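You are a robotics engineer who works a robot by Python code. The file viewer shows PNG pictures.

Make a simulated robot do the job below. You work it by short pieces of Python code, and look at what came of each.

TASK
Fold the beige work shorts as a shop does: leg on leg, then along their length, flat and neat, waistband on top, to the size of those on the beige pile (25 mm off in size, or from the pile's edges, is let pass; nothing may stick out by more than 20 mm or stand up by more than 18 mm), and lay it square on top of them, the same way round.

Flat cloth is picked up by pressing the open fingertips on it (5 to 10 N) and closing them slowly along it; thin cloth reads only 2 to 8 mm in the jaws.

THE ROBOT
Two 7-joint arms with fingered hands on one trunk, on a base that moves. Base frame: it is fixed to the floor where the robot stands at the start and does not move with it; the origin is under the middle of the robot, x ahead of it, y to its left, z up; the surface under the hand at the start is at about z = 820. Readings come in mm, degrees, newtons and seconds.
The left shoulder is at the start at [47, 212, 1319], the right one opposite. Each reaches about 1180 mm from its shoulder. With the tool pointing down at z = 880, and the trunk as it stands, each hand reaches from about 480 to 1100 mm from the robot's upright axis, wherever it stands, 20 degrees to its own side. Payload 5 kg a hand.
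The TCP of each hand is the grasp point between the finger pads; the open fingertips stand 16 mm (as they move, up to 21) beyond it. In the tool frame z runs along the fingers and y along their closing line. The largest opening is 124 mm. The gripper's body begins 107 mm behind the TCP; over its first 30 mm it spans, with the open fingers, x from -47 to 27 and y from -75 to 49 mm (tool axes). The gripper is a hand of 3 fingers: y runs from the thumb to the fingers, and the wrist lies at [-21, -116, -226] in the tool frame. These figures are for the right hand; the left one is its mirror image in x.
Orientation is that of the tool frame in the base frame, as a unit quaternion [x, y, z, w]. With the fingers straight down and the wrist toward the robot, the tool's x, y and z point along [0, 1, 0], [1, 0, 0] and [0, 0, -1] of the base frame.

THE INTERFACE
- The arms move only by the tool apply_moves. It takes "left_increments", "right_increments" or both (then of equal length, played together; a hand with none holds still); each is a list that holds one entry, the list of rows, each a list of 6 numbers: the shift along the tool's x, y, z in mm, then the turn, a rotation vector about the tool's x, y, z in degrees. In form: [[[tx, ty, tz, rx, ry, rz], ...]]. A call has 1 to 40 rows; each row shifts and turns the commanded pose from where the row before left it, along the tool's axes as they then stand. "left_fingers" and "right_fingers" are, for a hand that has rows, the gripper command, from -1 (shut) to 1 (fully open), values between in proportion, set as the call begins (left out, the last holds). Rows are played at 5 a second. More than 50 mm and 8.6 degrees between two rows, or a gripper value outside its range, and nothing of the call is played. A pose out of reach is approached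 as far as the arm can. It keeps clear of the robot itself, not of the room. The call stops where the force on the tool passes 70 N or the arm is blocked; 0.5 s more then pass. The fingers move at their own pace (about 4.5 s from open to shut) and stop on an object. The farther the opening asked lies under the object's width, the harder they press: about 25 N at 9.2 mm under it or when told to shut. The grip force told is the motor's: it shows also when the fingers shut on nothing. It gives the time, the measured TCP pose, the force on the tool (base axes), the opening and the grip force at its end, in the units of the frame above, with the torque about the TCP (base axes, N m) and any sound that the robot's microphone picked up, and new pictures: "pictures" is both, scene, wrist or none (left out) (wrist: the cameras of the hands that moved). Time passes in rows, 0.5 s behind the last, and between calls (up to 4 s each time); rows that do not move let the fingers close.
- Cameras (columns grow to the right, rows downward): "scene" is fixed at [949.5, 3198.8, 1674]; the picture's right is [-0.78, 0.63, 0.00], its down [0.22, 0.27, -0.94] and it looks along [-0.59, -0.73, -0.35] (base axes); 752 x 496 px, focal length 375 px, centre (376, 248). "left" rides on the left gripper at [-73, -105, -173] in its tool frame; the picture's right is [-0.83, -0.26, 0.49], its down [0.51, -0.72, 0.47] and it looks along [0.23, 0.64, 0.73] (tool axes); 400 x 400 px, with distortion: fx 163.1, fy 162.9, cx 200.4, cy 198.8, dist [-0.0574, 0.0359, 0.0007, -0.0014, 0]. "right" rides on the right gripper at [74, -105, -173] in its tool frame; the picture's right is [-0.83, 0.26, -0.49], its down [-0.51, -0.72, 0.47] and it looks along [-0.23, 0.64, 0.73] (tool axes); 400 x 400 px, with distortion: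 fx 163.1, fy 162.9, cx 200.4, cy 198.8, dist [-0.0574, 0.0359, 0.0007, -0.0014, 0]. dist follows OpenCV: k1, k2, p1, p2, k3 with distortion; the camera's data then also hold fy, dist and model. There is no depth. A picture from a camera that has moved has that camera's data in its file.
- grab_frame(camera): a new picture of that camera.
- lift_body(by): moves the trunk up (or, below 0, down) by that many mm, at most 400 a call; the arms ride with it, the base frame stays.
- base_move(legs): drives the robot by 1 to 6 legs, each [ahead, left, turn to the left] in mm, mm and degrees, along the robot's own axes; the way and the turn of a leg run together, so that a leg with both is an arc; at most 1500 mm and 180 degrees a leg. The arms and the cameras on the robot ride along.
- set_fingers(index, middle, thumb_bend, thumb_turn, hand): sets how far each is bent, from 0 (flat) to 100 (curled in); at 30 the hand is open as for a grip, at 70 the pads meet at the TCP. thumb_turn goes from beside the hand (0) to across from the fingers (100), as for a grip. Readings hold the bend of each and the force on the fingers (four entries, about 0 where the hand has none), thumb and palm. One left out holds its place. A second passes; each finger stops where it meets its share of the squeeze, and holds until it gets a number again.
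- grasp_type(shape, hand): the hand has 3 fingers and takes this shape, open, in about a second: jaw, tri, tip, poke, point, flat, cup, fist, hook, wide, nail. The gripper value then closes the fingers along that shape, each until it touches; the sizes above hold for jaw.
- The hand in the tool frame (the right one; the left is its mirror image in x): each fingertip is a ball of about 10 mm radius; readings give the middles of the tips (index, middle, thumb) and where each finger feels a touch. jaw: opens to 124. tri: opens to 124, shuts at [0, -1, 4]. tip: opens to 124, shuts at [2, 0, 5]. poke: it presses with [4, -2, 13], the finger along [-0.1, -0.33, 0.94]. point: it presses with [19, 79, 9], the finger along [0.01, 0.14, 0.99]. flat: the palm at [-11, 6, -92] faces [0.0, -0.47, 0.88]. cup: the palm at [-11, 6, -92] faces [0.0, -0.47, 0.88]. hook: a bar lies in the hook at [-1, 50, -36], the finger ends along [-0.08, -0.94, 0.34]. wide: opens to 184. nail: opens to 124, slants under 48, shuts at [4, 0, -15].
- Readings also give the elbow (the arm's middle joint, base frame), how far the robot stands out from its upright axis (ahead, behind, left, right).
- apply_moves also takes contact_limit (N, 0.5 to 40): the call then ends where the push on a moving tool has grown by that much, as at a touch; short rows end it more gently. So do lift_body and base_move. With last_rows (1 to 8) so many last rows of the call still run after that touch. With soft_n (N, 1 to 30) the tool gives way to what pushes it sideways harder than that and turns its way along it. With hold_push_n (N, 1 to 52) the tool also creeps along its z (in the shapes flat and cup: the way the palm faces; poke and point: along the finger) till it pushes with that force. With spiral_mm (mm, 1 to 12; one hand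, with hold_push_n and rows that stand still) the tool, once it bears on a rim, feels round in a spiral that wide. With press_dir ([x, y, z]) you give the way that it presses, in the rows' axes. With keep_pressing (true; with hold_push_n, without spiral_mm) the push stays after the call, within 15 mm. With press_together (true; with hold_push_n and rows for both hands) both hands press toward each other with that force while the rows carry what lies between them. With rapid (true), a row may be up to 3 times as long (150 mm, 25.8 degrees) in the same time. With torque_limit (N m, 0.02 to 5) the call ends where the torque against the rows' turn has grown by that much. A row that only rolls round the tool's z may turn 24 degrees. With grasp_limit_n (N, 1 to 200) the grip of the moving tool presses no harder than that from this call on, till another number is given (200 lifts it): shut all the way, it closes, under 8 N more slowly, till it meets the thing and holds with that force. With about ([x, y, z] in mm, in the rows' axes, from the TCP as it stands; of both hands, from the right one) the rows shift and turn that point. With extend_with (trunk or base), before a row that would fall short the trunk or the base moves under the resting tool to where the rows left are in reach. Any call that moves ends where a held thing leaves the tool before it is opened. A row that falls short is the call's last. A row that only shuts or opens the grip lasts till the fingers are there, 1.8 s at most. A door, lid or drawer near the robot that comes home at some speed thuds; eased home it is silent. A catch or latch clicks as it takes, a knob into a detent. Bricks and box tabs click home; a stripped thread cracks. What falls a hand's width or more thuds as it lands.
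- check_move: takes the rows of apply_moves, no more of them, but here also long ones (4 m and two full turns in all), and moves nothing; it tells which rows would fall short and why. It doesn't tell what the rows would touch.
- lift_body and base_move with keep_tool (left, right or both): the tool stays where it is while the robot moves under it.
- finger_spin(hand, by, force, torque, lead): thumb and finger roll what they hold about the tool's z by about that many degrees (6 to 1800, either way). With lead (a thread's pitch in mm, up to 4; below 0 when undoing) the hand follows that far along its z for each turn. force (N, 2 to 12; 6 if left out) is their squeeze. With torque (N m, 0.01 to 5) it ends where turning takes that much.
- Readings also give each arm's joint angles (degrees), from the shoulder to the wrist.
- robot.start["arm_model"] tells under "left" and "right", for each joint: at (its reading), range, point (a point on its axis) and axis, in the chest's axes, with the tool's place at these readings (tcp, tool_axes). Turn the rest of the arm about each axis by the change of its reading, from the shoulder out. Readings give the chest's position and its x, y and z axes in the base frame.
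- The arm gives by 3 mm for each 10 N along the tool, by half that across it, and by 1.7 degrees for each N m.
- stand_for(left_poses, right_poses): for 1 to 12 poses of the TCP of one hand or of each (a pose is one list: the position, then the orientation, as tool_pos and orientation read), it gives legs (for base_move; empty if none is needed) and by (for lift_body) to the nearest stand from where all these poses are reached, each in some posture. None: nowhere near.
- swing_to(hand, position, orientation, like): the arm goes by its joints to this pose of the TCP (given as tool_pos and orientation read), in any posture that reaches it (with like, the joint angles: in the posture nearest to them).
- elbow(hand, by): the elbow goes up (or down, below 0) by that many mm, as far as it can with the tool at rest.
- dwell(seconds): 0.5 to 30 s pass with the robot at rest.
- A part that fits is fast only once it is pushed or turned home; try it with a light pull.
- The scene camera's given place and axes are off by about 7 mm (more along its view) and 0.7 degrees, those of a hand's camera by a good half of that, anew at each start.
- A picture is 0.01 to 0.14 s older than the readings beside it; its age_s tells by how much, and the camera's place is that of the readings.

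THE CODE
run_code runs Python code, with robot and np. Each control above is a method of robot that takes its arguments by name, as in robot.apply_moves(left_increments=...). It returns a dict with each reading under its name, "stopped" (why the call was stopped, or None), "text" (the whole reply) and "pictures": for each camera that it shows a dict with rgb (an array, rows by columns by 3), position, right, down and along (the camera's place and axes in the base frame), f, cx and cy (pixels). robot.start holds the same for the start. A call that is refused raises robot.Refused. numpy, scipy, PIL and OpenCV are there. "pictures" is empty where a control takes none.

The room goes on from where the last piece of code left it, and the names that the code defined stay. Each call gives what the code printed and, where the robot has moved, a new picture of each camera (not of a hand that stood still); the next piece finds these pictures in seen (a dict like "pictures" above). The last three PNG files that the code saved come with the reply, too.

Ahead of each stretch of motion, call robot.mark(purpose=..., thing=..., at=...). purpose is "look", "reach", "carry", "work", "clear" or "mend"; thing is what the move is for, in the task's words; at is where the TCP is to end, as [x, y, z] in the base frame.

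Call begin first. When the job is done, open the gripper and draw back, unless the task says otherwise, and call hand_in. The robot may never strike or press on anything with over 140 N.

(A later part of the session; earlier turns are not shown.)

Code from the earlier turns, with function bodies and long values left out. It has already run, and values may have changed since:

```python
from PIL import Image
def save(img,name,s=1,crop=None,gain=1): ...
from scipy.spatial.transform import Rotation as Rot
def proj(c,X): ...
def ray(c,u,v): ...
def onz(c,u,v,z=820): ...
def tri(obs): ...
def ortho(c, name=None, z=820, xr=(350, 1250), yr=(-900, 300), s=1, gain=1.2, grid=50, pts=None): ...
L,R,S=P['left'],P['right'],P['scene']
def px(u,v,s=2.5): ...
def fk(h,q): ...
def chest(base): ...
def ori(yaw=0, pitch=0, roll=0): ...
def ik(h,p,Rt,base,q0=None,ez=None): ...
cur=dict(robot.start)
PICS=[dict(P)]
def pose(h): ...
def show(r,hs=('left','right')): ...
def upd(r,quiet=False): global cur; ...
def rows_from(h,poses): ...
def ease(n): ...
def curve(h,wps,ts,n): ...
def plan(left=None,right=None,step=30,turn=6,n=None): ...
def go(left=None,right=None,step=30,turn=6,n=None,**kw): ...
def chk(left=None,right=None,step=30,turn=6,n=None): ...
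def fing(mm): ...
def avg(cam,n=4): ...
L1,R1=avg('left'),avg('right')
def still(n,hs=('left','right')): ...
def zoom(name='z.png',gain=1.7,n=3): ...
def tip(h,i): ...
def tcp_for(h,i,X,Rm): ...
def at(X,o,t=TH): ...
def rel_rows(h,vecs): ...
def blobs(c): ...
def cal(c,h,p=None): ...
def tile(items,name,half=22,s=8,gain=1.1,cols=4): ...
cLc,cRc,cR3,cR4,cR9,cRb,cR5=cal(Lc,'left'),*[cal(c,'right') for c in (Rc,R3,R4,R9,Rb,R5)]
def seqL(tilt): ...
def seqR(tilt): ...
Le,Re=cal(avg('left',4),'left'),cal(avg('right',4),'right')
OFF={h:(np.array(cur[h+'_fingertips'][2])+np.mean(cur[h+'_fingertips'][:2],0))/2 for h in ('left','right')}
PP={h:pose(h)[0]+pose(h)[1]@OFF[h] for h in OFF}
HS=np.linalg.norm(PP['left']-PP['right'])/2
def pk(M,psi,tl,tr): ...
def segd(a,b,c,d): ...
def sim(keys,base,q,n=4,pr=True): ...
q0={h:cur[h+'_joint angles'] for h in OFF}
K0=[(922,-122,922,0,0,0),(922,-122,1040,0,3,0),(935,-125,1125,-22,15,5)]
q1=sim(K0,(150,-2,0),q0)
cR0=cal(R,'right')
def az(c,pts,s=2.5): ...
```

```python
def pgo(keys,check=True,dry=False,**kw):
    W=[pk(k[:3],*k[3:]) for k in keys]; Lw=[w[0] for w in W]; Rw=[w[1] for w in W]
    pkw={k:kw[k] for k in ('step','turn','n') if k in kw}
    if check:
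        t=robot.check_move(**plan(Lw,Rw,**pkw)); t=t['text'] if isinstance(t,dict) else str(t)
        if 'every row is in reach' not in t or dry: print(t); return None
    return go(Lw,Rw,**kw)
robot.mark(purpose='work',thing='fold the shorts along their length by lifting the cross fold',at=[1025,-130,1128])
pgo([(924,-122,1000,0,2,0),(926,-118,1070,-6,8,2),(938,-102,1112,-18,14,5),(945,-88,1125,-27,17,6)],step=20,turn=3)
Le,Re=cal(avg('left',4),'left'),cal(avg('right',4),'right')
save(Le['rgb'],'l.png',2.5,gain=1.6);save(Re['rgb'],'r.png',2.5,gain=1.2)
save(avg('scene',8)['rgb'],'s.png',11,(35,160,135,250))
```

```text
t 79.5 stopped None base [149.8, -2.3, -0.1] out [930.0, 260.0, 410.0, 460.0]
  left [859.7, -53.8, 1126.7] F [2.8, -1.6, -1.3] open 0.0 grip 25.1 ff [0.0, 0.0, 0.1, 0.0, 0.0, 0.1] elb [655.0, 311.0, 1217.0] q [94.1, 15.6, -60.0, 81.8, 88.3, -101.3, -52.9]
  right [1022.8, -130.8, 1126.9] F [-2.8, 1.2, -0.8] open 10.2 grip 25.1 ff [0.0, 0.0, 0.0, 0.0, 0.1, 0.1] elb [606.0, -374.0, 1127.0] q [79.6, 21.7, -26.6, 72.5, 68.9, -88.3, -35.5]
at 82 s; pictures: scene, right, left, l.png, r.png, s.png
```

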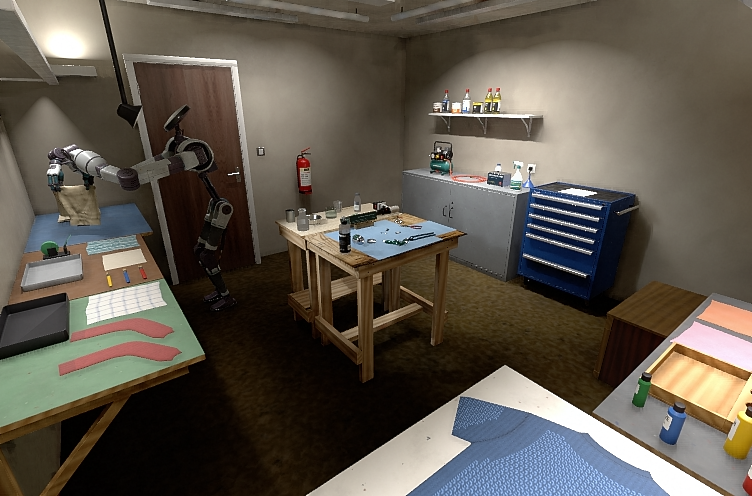

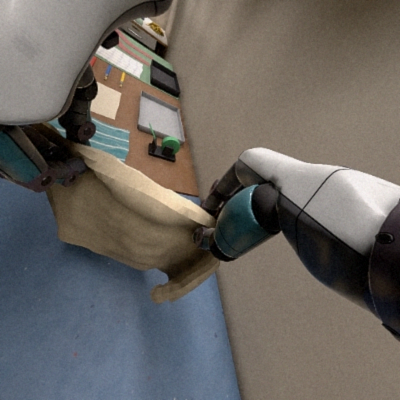

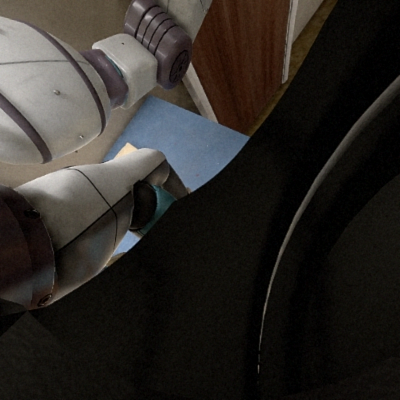

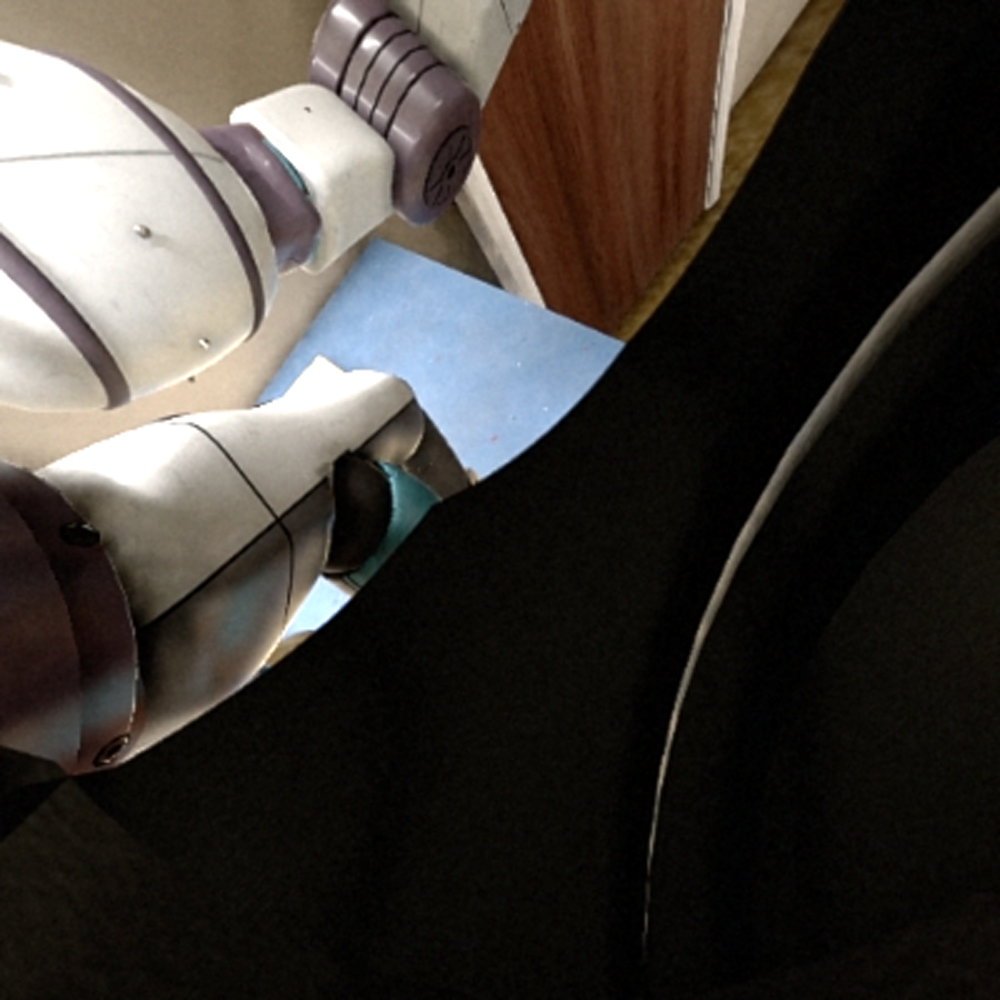

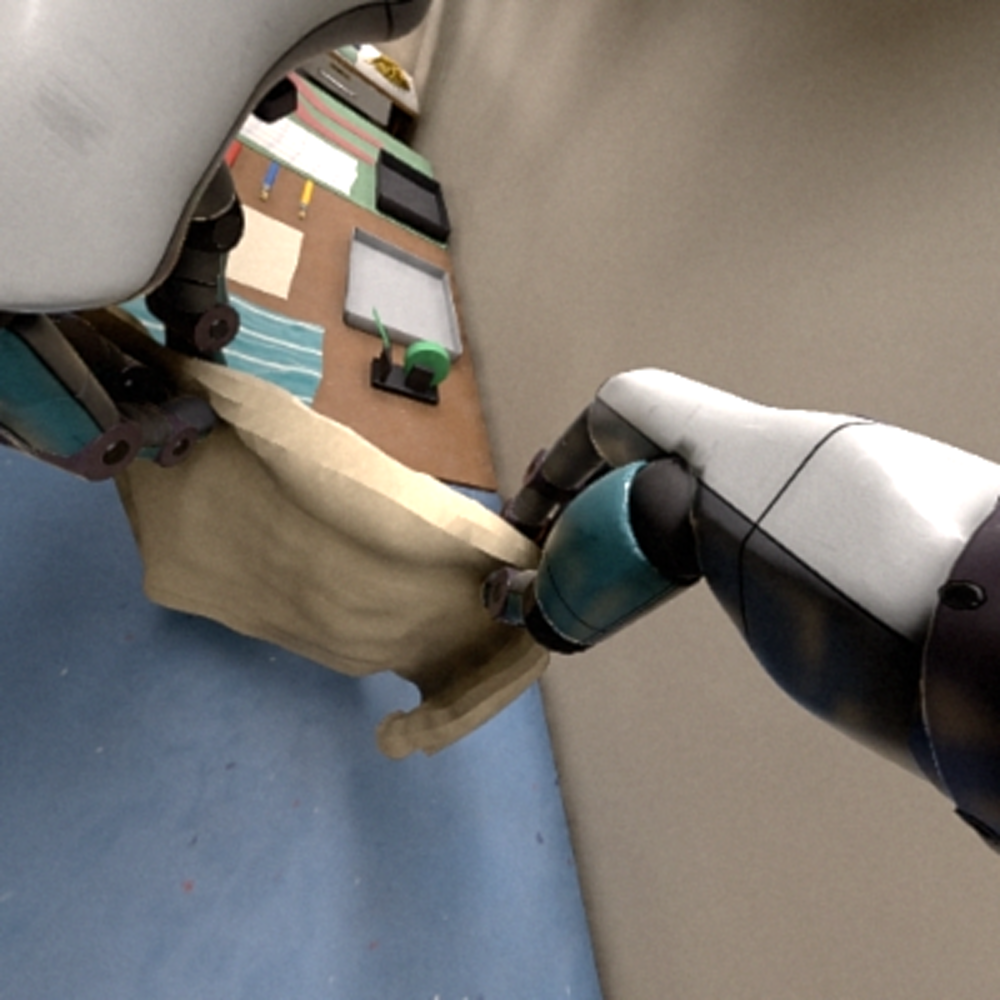

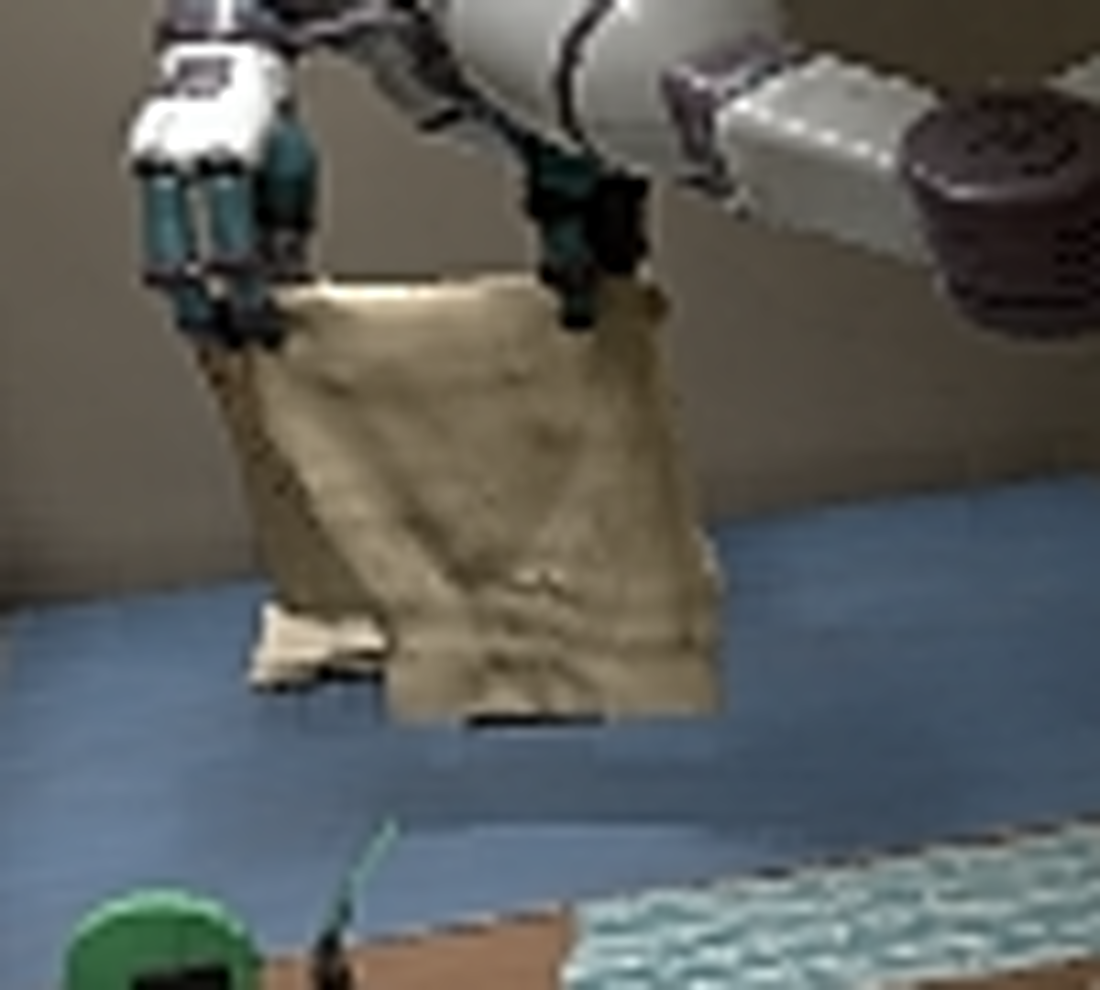

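```python
def topk(X,M,psi): return (Rot.from_euler('z',-psi,degrees=True).as_matrix()@(np.array(X)-np.array(M))).round()
M=(945,-88,1125)
print('cam',topk(Re['position'],M,-27))
for n,uv in [('corner top',(385,745)),('corner2',(430,752)),('notch',(420,695)),('hem a',(355,675)),('hem inner',(148,597)),('edge top',(548,665))]:
    print(n,[topk(onz(Re,*px(*uv),z),M,-27) for z in ((935,950,965) if n!='edge top' else (1060,1080,1100))])
save(Re['rgb'],'r.png',6,(40,180,240,320),gain=1.8)
```

```text
cam [  17. -132.  163.]
corner top [array([ 107.,  -57., -190.]), array([ 103.,  -60., -175.]), array([  99.,  -63., -160.])]
corner2 [array([ 144.,  -50., -190.]), array([ 138.,  -54., -175.]), array([ 133.,  -57., -160.])]
notch [array([ 121.,  -13., -190.]), array([ 116.,  -19., -175.]), array([ 112.,  -24., -160.])]
hem a [array([  64.,  -19., -190.]), array([  62.,  -24., -175.]), array([  60.,  -29., -160.])]
hem inner [array([ -93.,  -26., -190.]), array([ -88.,  -31., -175.]), array([ -83.,  -35., -160.])]
edge top [array([163.,  -5., -65.]), array([150., -17., -45.]), array([137., -28., -25.])]
at 82 s; pictures: r.png
```

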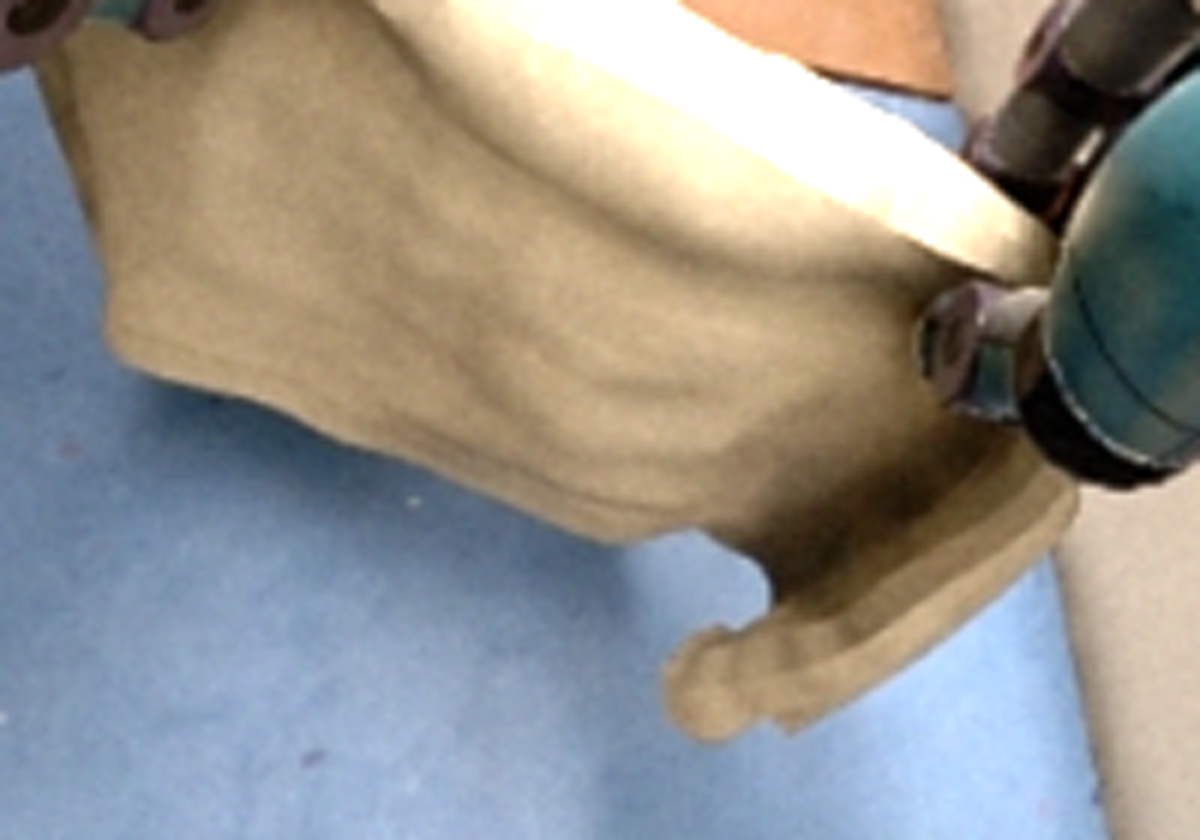

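```python
HS=89.0
q1={h:cur[h+'_joint angles'] for h in OFF}
for base in [(280,-90,-30),(280,-70,-33)]:
  for ez in (1075,):
    Rz=Rot.from_euler('z',base[2],degrees=True).as_matrix(); M=Rz@[945-150,-86,1125]+[base[0],base[1],0]
    print(base,ez,M.round())
    q=dict(q1); l,r=pk(M,-27+base[2],17,6)
    res=ik('right',*r,base,q['right'],ez=ez); q['right']=res[0]; print('   start R',*res)
    sim([(*M.round(),-27+base[2],17,6),(1020,-600,1125,-76,30,6),(1115,-628,1112,-91,40,6),(1060,-628,1040,-91,40,6),(1000,-585,1015,-91,40,8),(920,-584,945,-91,42,20),(840,-584,868,-91,42,30)],base,q)
```

```text
(280, -90, -30) 1075 [ 925. -562. 1125.]
   start R [  76.    9.   -7.   73.   50. -100.  -42.] 0.0 [ 538. -568. 1090.] [ 866. -730. 1339.]
   (1020, -600, 1125, -76, 30, 6) L [ 102.   10.  -68.   62.   81. -105.  -86.] 0.0 R [ 81.   7.  -8.  62.  38. -88. -32.] 0.0 elb [ 564. -563. 1125.] door 183.0 arms 218.0
   (1115, -628, 1112, -91, 40, 6) L [ 106.    4.  -74.   41.   73.  -97. -115.] 0.0 R [ 87.   4. -10.  46.  28. -74. -23.] 0.0 elb [ 598. -549. 1178.] door 207.0 arms 196.0
   (1060, -628, 1040, -91, 40, 6) L [  99.    8.  -75.   55.   71.  -95. -106.] 0.0 R [ 75.   7.  -9.  61.  29. -77. -22.] 0.0 elb [ 549. -551. 1087.] door 183.0 arms 196.0
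   (1000, -585, 1015, -91, 40, 8) L [ 95.  15. -75.  74.  71. -97. -95.] 0.0 R [ 64.   8.  -8.  80.  29. -81. -18.] 0.0 elb [ 495. -534. 1010.] door 164.0 arms 201.0
   (920, -584, 945, -91, 42, 20) L [ 90.  16. -79.  84.  66. -94. -85.] 0.0 R [ 46.  11.  -1.  95.  36. -70. -25.] 0.0 elb [ 385. -497.  917.] door 140.0 arms 224.0
   (840, -584, 868, -91, 42, 30) L [ 84.  14. -83.  89.  61. -91. -77.] 0.0 R [ 30.  12.   6. 100.  48. -56. -37.] 0.0 elb [ 276. -449.  868.] door 110.0 arms 251.0
(280, -70, -33) 1075 [ 900. -575. 1125.]
   start R [  76.    9.   -7.   73.   50. -100.  -42.] 0.0 [ 512. -560. 1090.] [ 832. -740. 1339.]
   (1020, -600, 1125, -76, 30, 6) L [ 102.   12.  -68.   61.   81. -104.  -85.] 0.0 R [ 84.   5.  -9.  56.  39. -86. -35.] 0.0 elb [ 559. -547. 1148.] door 193.0 arms 218.0
   (1115, -628, 1112, -91, 40, 6) L [ 106.    5.  -74.   40.   74.  -97. -115.] 0.0 R [ 92.   1. -10.  37.  30. -70. -26.] 0.0 elb [ 594. -531. 1213.] door 220.0 arms 196.0
   (1060, -628, 1040, -91, 40, 6) L [ 100.    9.  -75.   54.   72.  -95. -105.] 0.0 R [ 79.   5. -10.  54.  30. -74. -25.] 0.0 elb [ 547. -536. 1111.] door 194.0 arms 196.0
   (1000, -585, 1015, -91, 40, 8) L [ 96.  17. -75.  73.  72. -96. -95.] 0.0 R [ 67.   6.  -9.  75.  30. -79. -20.] 0.0 elb [ 493. -518. 1025.] door 175.0 arms 201.0
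   (920, -584, 945, -91, 42, 20) L [ 90.  17. -79.  83.  67. -93. -84.] 0.0 R [ 49.   9.  -2.  90.  37. -69. -27.] 0.0 elb [ 387. -483.  928.] door 150.0 arms 224.0
   (840, -584, 868, -91, 42, 30) L [ 85.  15. -83.  88.  62. -91. -77.] 0.0 R [ 34.  11.   4.  96.  49. -57. -40.] 0.0 elb [ 284. -434.  874.] door 117.0 arms 251.0
at 82 s; pictures: none, as the robot has not moved
```

```python
robot.mark(purpose='carry',thing='folded shorts to the beige pile',at=[1115,-717,1115])
upd(robot.elbow(hand='right',by=-38))
r=upd(robot.base_move(legs=[[148,-41,-31]]))
PP={h:pose(h)[0]+pose(h)[1]@OFF[h] for h in OFF}; print(PP,r['chest position'])
```

```text
t 83.5 stopped None base [149.7, -2.3, -0.1] out [930.0, 260.0, 410.0, 390.0]
  left [859.7, -53.2, 1126.3] F [2.7, -1.4, -1.5] open 0.0 grip 24.8 ff [0.1, 0.0, 0.0, 0.0, 0.0, 0.1] elb [655.0, 311.0, 1217.0] q [94.0, 15.6, -60.0, 81.7, 88.3, -101.2, -53.1]
  right [1023.2, -130.2, 1126.7] F [-2.9, 1.3, -0.8] open 10.2 grip 25.4 ff [0.0, 0.0, 0.1, 0.0, 0.0, 0.0] elb [612.0, -293.1, 1093.9] q [75.9, 10.5, -8.4, 72.2, 52.0, -99.2, -41.8]
t 85.9 stopped None base [277.6, -75.8, -31.3] out [920.0, 260.0, 410.0, 390.0]
  left [859.2, -487.8, 1127.0] F [1.8, -2.2, -1.2] open 0.0 grip 25.0 ff [0.0, 0.1, 0.1, 0.1, 0.0, 0.0] elb [872.0, -72.1, 1216.9] q [93.9, 15.6, -60.0, 81.7, 88.2, -101.2, -53.0]
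  right [959.8, -637.4, 1128.4] F [-2.0, 2.8, -0.7] open 9.9 grip 24.8 ff [0.1, 0.1, 0.0, 0.0, 0.0, 0.0] elb [524.0, -566.8, 1094.1] q [75.9, 10.5, -8.5, 72.3, 52.0, -99.3, -41.7]
{'left': array([ 867.83979487, -484.86718927, 1124.86676518]), 'right': array([ 962.9179801 , -637.0860187 , 1126.58076504])} [302.5, -90.2, 1325.8]
at 86 s; pictures: scene, right, left
```

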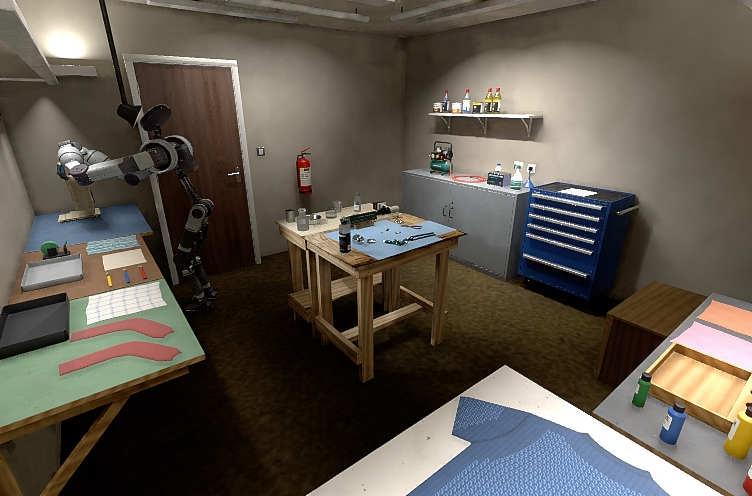

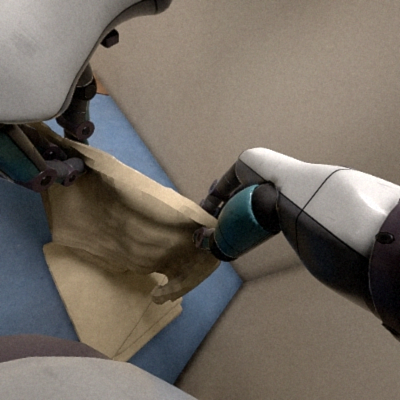

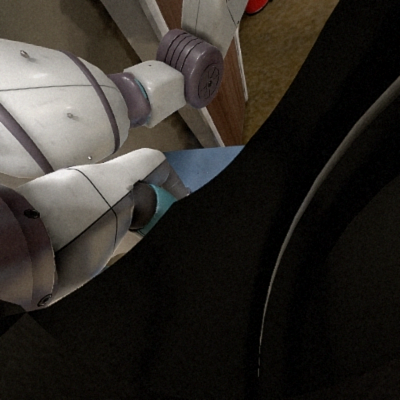

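```python
show(cur)
save(avg('scene',6)['rgb'],'s.png',7,(30,90,190,250),gain=1.3)
Rf=cal(avg('right',4),'right'); save(Rf['rgb'],'r.png',2.5,gain=1.3)
ortho(Rf,'o.png',z=845,xr=(750,1250),yr=(-880,-380),s=1.8,gain=1.3)
pgo([(1020,-598,1125,-76,30,6),(1112,-626,1115,-91,40,6),(1060,-626,1042,-91,40,6),(1000,-586,1015,-91,40,8),(920,-585,945,-91,42,20),(840,-585,872,-91,42,30)],dry=True,step=22,turn=4)
```

```text
t 85.9 stopped None base [277.6, -75.8, -31.3] out [920.0, 260.0, 410.0, 390.0]
  left [859.2, -487.8, 1127.0] F [1.8, -2.2, -1.2] open 0.0 grip 25.0 ff [0.0, 0.1, 0.1, 0.1, 0.0, 0.0] elb [872.0, -72.1, 1216.9] q [93.9, 15.6, -60.0, 81.7, 88.2, -101.2, -53.0]
  right [959.8, -637.4, 1128.4] F [-2.0, 2.8, -0.7] open 9.9 grip 24.8 ff [0.1, 0.1, 0.0, 0.0, 0.0, 0.0] elb [524.0, -566.8, 1094.1] q [75.9, 10.5, -8.5, 72.3, 52.0, -99.3, -41.7]
every row is in reach
left fingertips at the last pose, as now bent (base frame): [[833.0, -487.0, 863.0], [834.0, -508.0, 864.0], [851.0, -493.0, 880.0]]
right fingertips at the last pose, as now bent (base frame): [[849.0, -665.0, 875.0], [849.0, -690.0, 874.0], [828.0, -673.0, 866.0]]
at 92 s; pictures: scene, s.png, r.png, o.png
```

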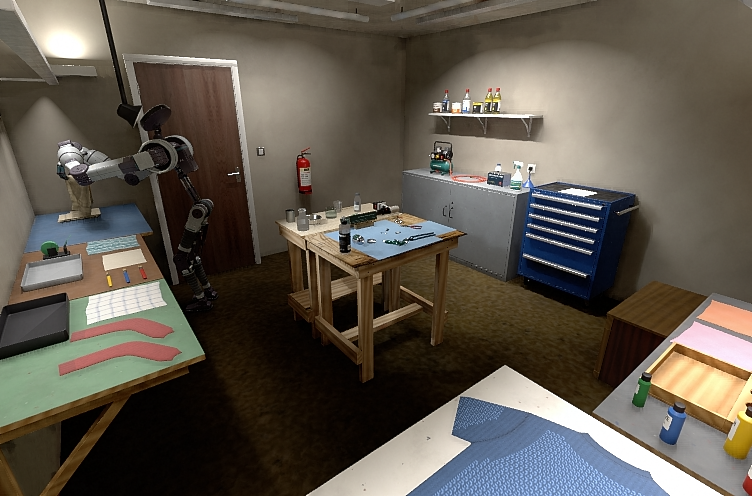

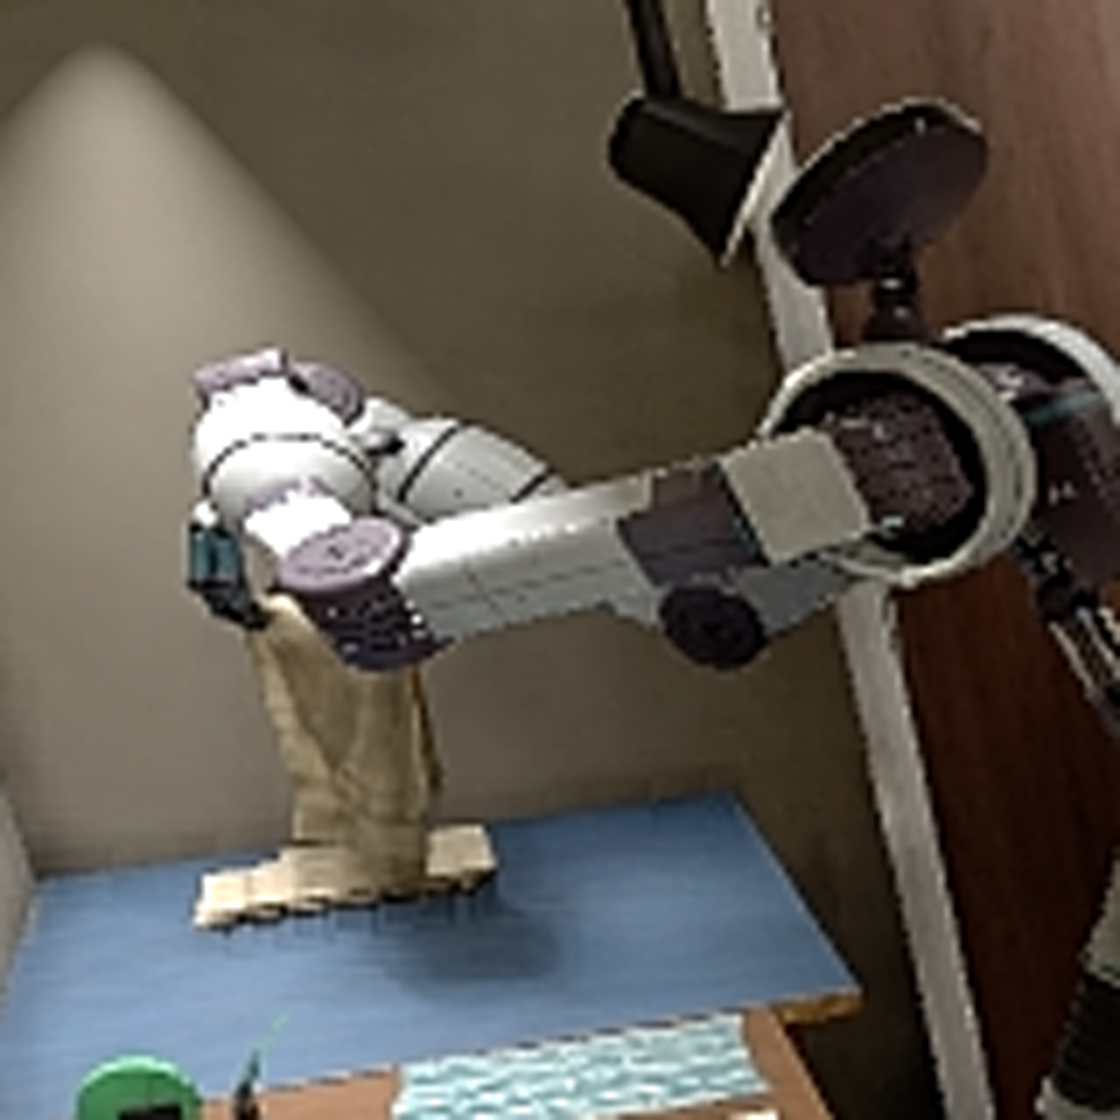

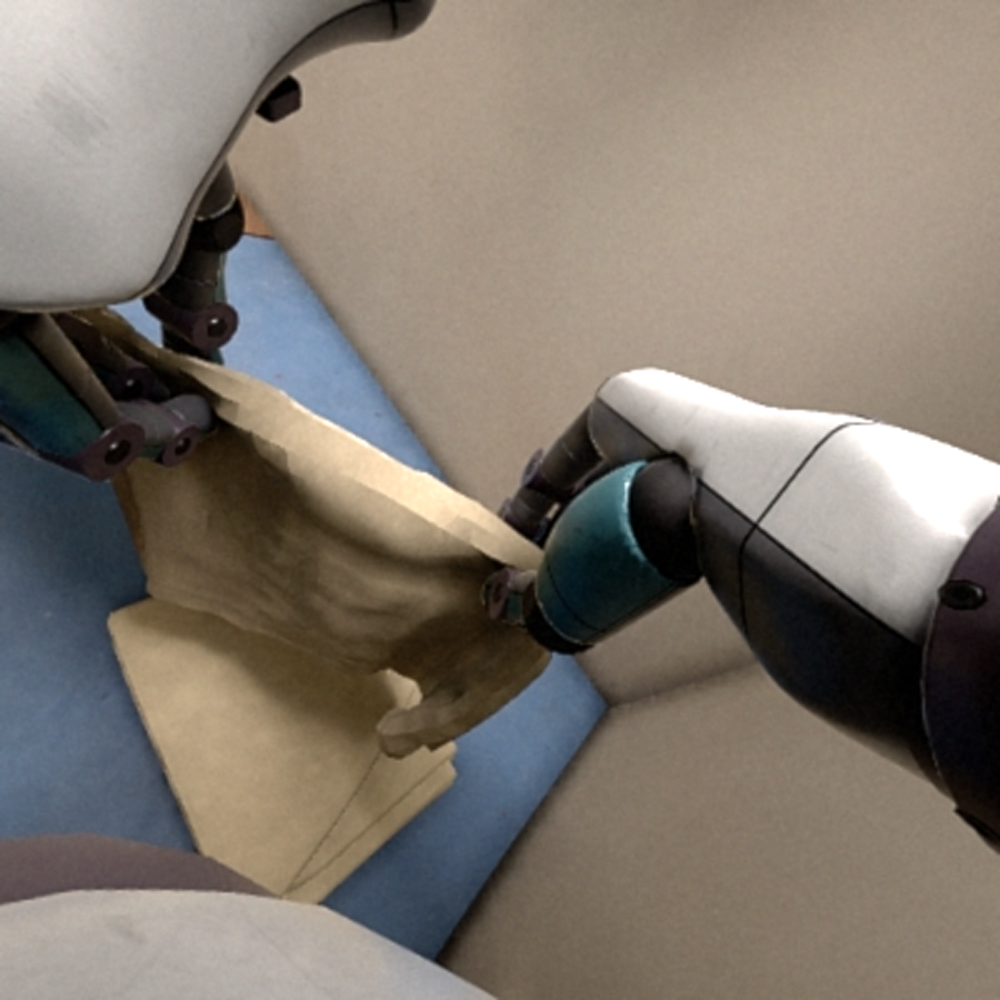

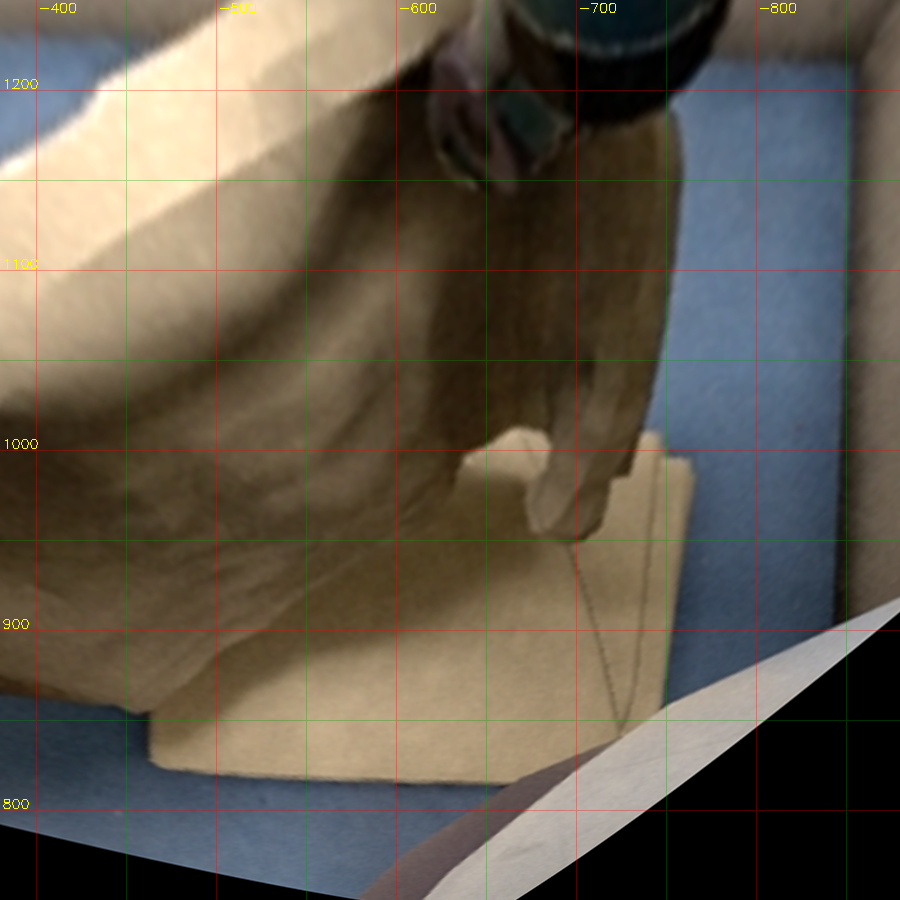

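```python
robot.mark(purpose='carry',thing='folded shorts to the beige pile',at=[1112,-715,1118])
pgo([(1020,-598,1126,-76,30,6),(1112,-626,1116,-91,40,6)],step=16,turn=2.6)
def look(tag=''):
    global Lf,Rf
    Lf,Rf=cal(avg('left',3),'left'),cal(avg('right',4),'right')
    save(Rf['rgb'],'r.png',2.5,gain=1.4)
    save(avg('scene',6)['rgb'],'s.png',11,(30,160,130,240),gain=1.2)
look()
```

```text
t 95.6 stopped None base [277.9, -76.2, -31.3] out [1100.0, 260.0, 300.0, 330.0]
  left [1104.2, -538.2, 1112.7] F [-0.4, -4.7, -1.4] open 0.0 grip 25.0 ff [0.1, 0.1, 0.1, 0.0, 0.0, 0.0] elb [836.2, -173.1, 1317.8] q [107.5, 3.5, -78.6, 39.0, 77.8, -95.4, -115.7]
  right [1108.6, -715.8, 1116.8] F [0.6, 4.0, -0.8] open 6.7 grip 25.1 ff [0.0, 0.0, 0.0, 0.0, 0.0, 0.1] elb [583.0, -559.9, 1200.0] q [90.0, 6.7, -19.5, 42.5, 37.4, -71.1, -21.1]
at 97 s; pictures: scene, right, left, r.png, s.png
```

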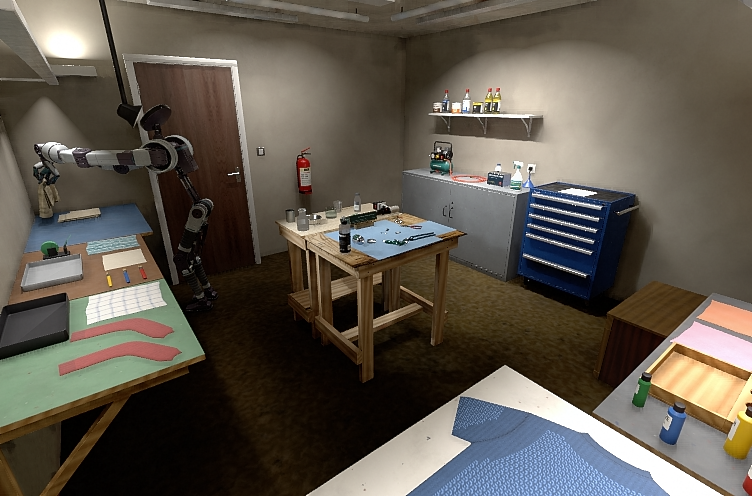

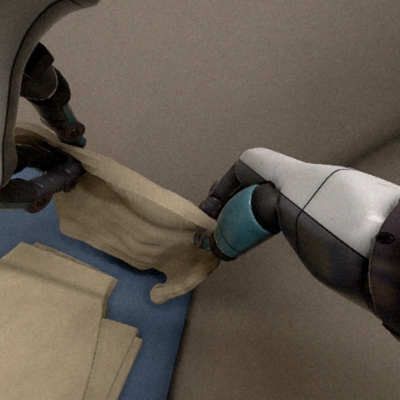

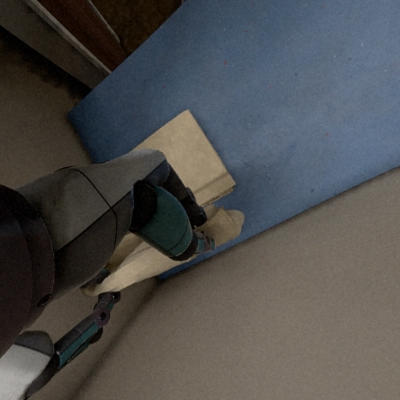

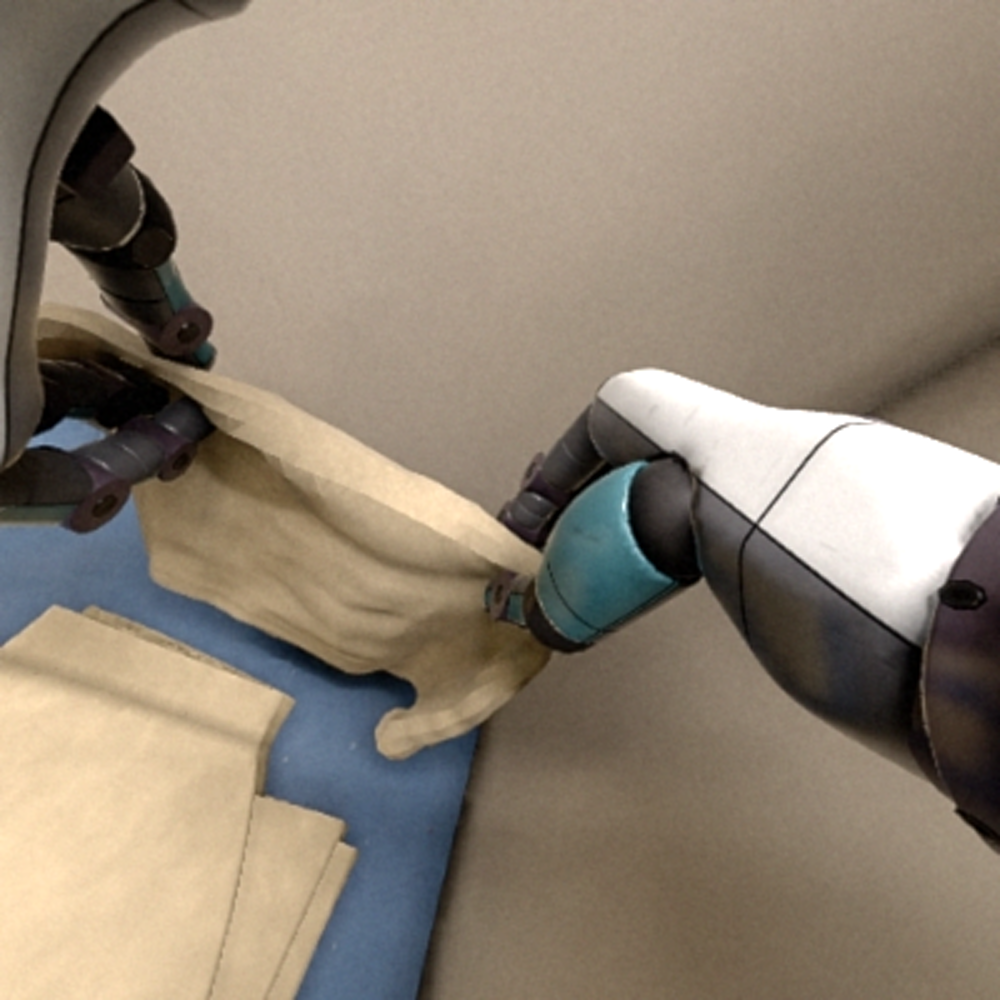

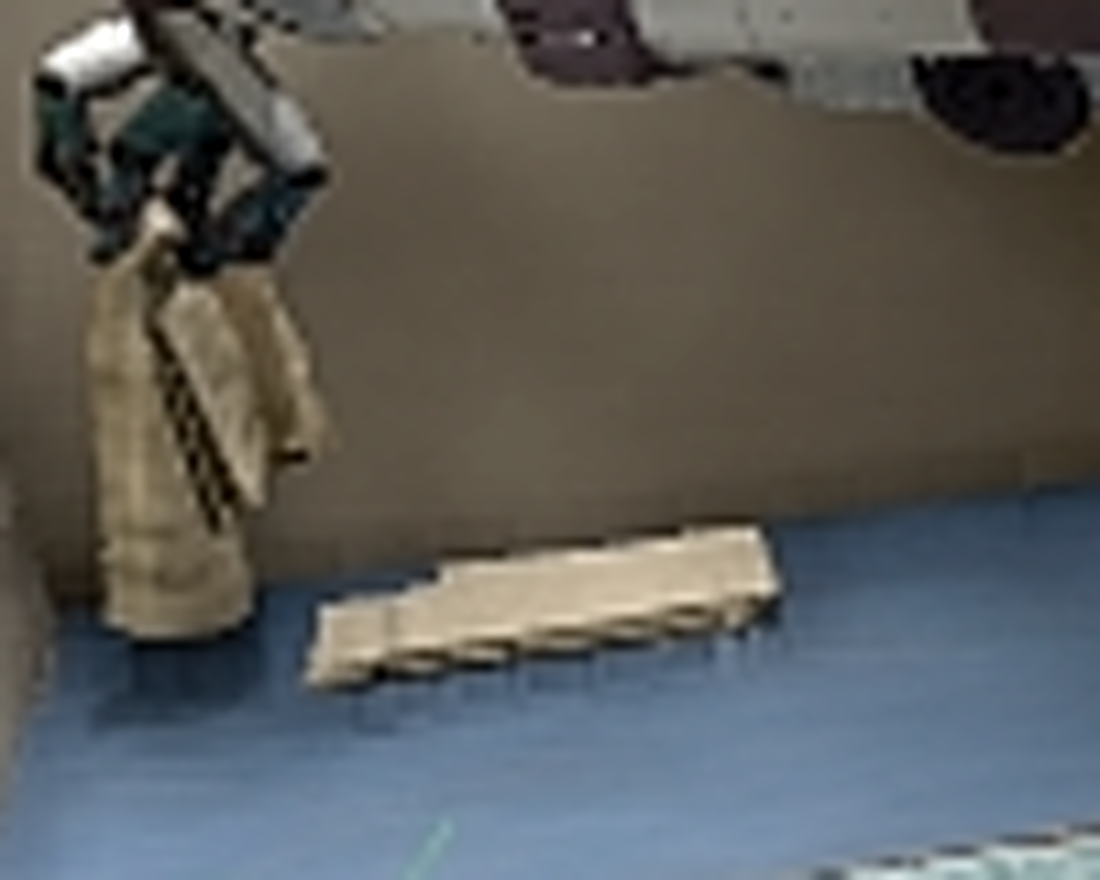

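```python
save(Lf['rgb'],'l.png',6,(70,90,270,310),gain=1.9)
kw=dict(z=845,xr=(780,1250),yr=(-860,-400),s=1.6,gain=1.4)
Image.fromarray(np.hstack([ortho(Lf,**kw),ortho(Rf,**kw)])).save('o.png')
print(Lf['position'],Rf['position'],cur['left_fingertips'],cur['right_fingertips'])
for n,uv in [('corner top',(385,745)),('corner2',(425,748)),('notch',(416,693)),('hem a',(355,675)),('hem inner',(152,582))]:
    print(n,[onz(Rf,*px(*uv),z).round() for z in (925,940)])
```

```text
[1078.69925604 -467.55283269 1320.99992636] [ 981.02008563 -640.73982378 1277.5006834 ] [[-7.2, 3.7, 5.1], [14.0, 3.2, 4.4], [-3.4, -20.5, 5.2]] [[7.8, 13.2, 5.8], [-16.2, 12.7, 5.3], [-0.2, -10.2, 2.1]]
corner top [array([1054., -735.,  925.]), array([1051., -731.,  940.])]
corner2 [array([1062., -767.,  925.]), array([1058., -762.,  940.])]
notch [array([1098., -746.,  925.]), array([1093., -742.,  940.])]
hem a [array([1093., -693.,  925.]), array([1088., -690.,  940.])]
hem inner [array([1099., -532.,  925.]), array([1094., -536.,  940.])]
at 97 s; pictures: l.png, o.png
```

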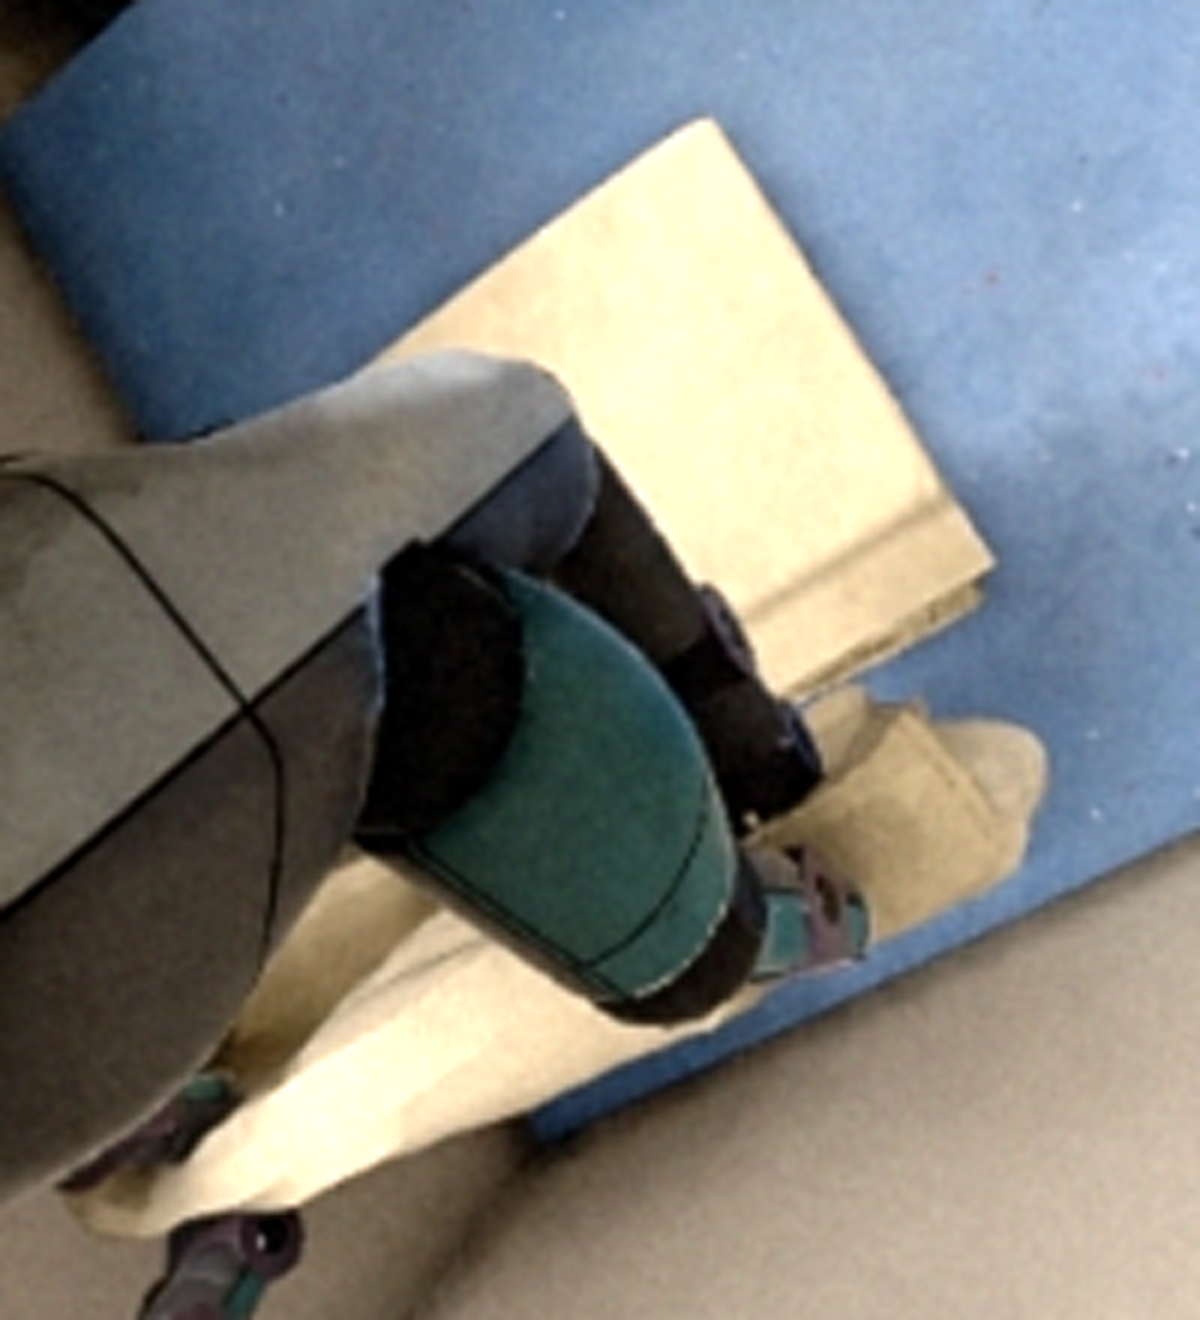

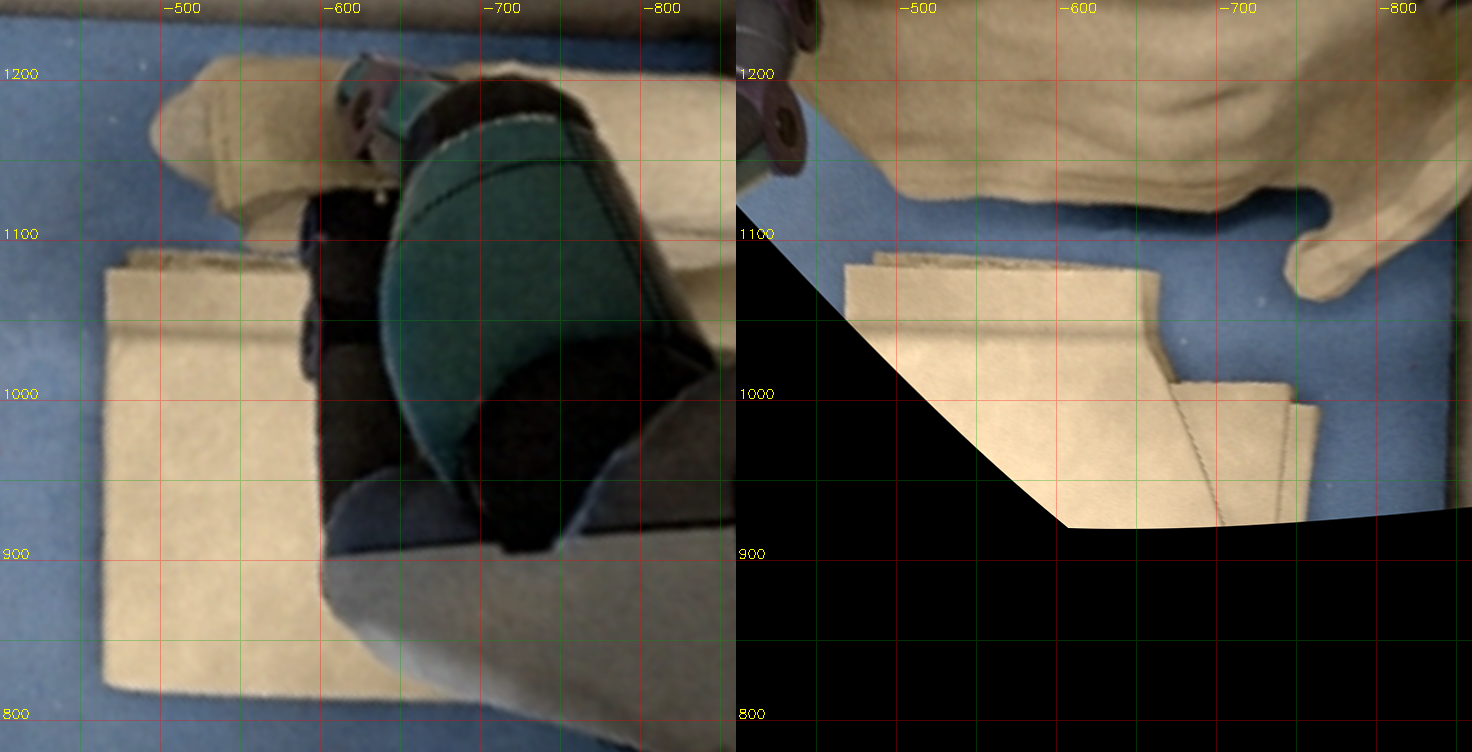

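```python
cL1,cR1,cL0=cal(L1,'left'),cal(R1,'right'),cal(L,'left')
kw=dict(z=826,xr=(550,1260),yr=(-380,190),s=1.3,gain=1.0)
Image.fromarray(np.hstack([ortho(cL1,**kw),ortho(cR1,**kw)])).save('a.png')
kw=dict(z=839,xr=(790,1120),yr=(-790,-430),s=2,gain=1.3)
Rg=cal(PICS[-2]['right'],'right') if False else None
Image.fromarray(np.vstack([np.hstack([ortho(Rf,**kw),ortho(Lf,**kw)]),np.hstack([ortho(cLc,**{**kw,'gain':1}),ortho(cR3,**{**kw,'gain':1})])])).save('b.png')
```

```text
at 97 s; pictures: a.png, b.png
```

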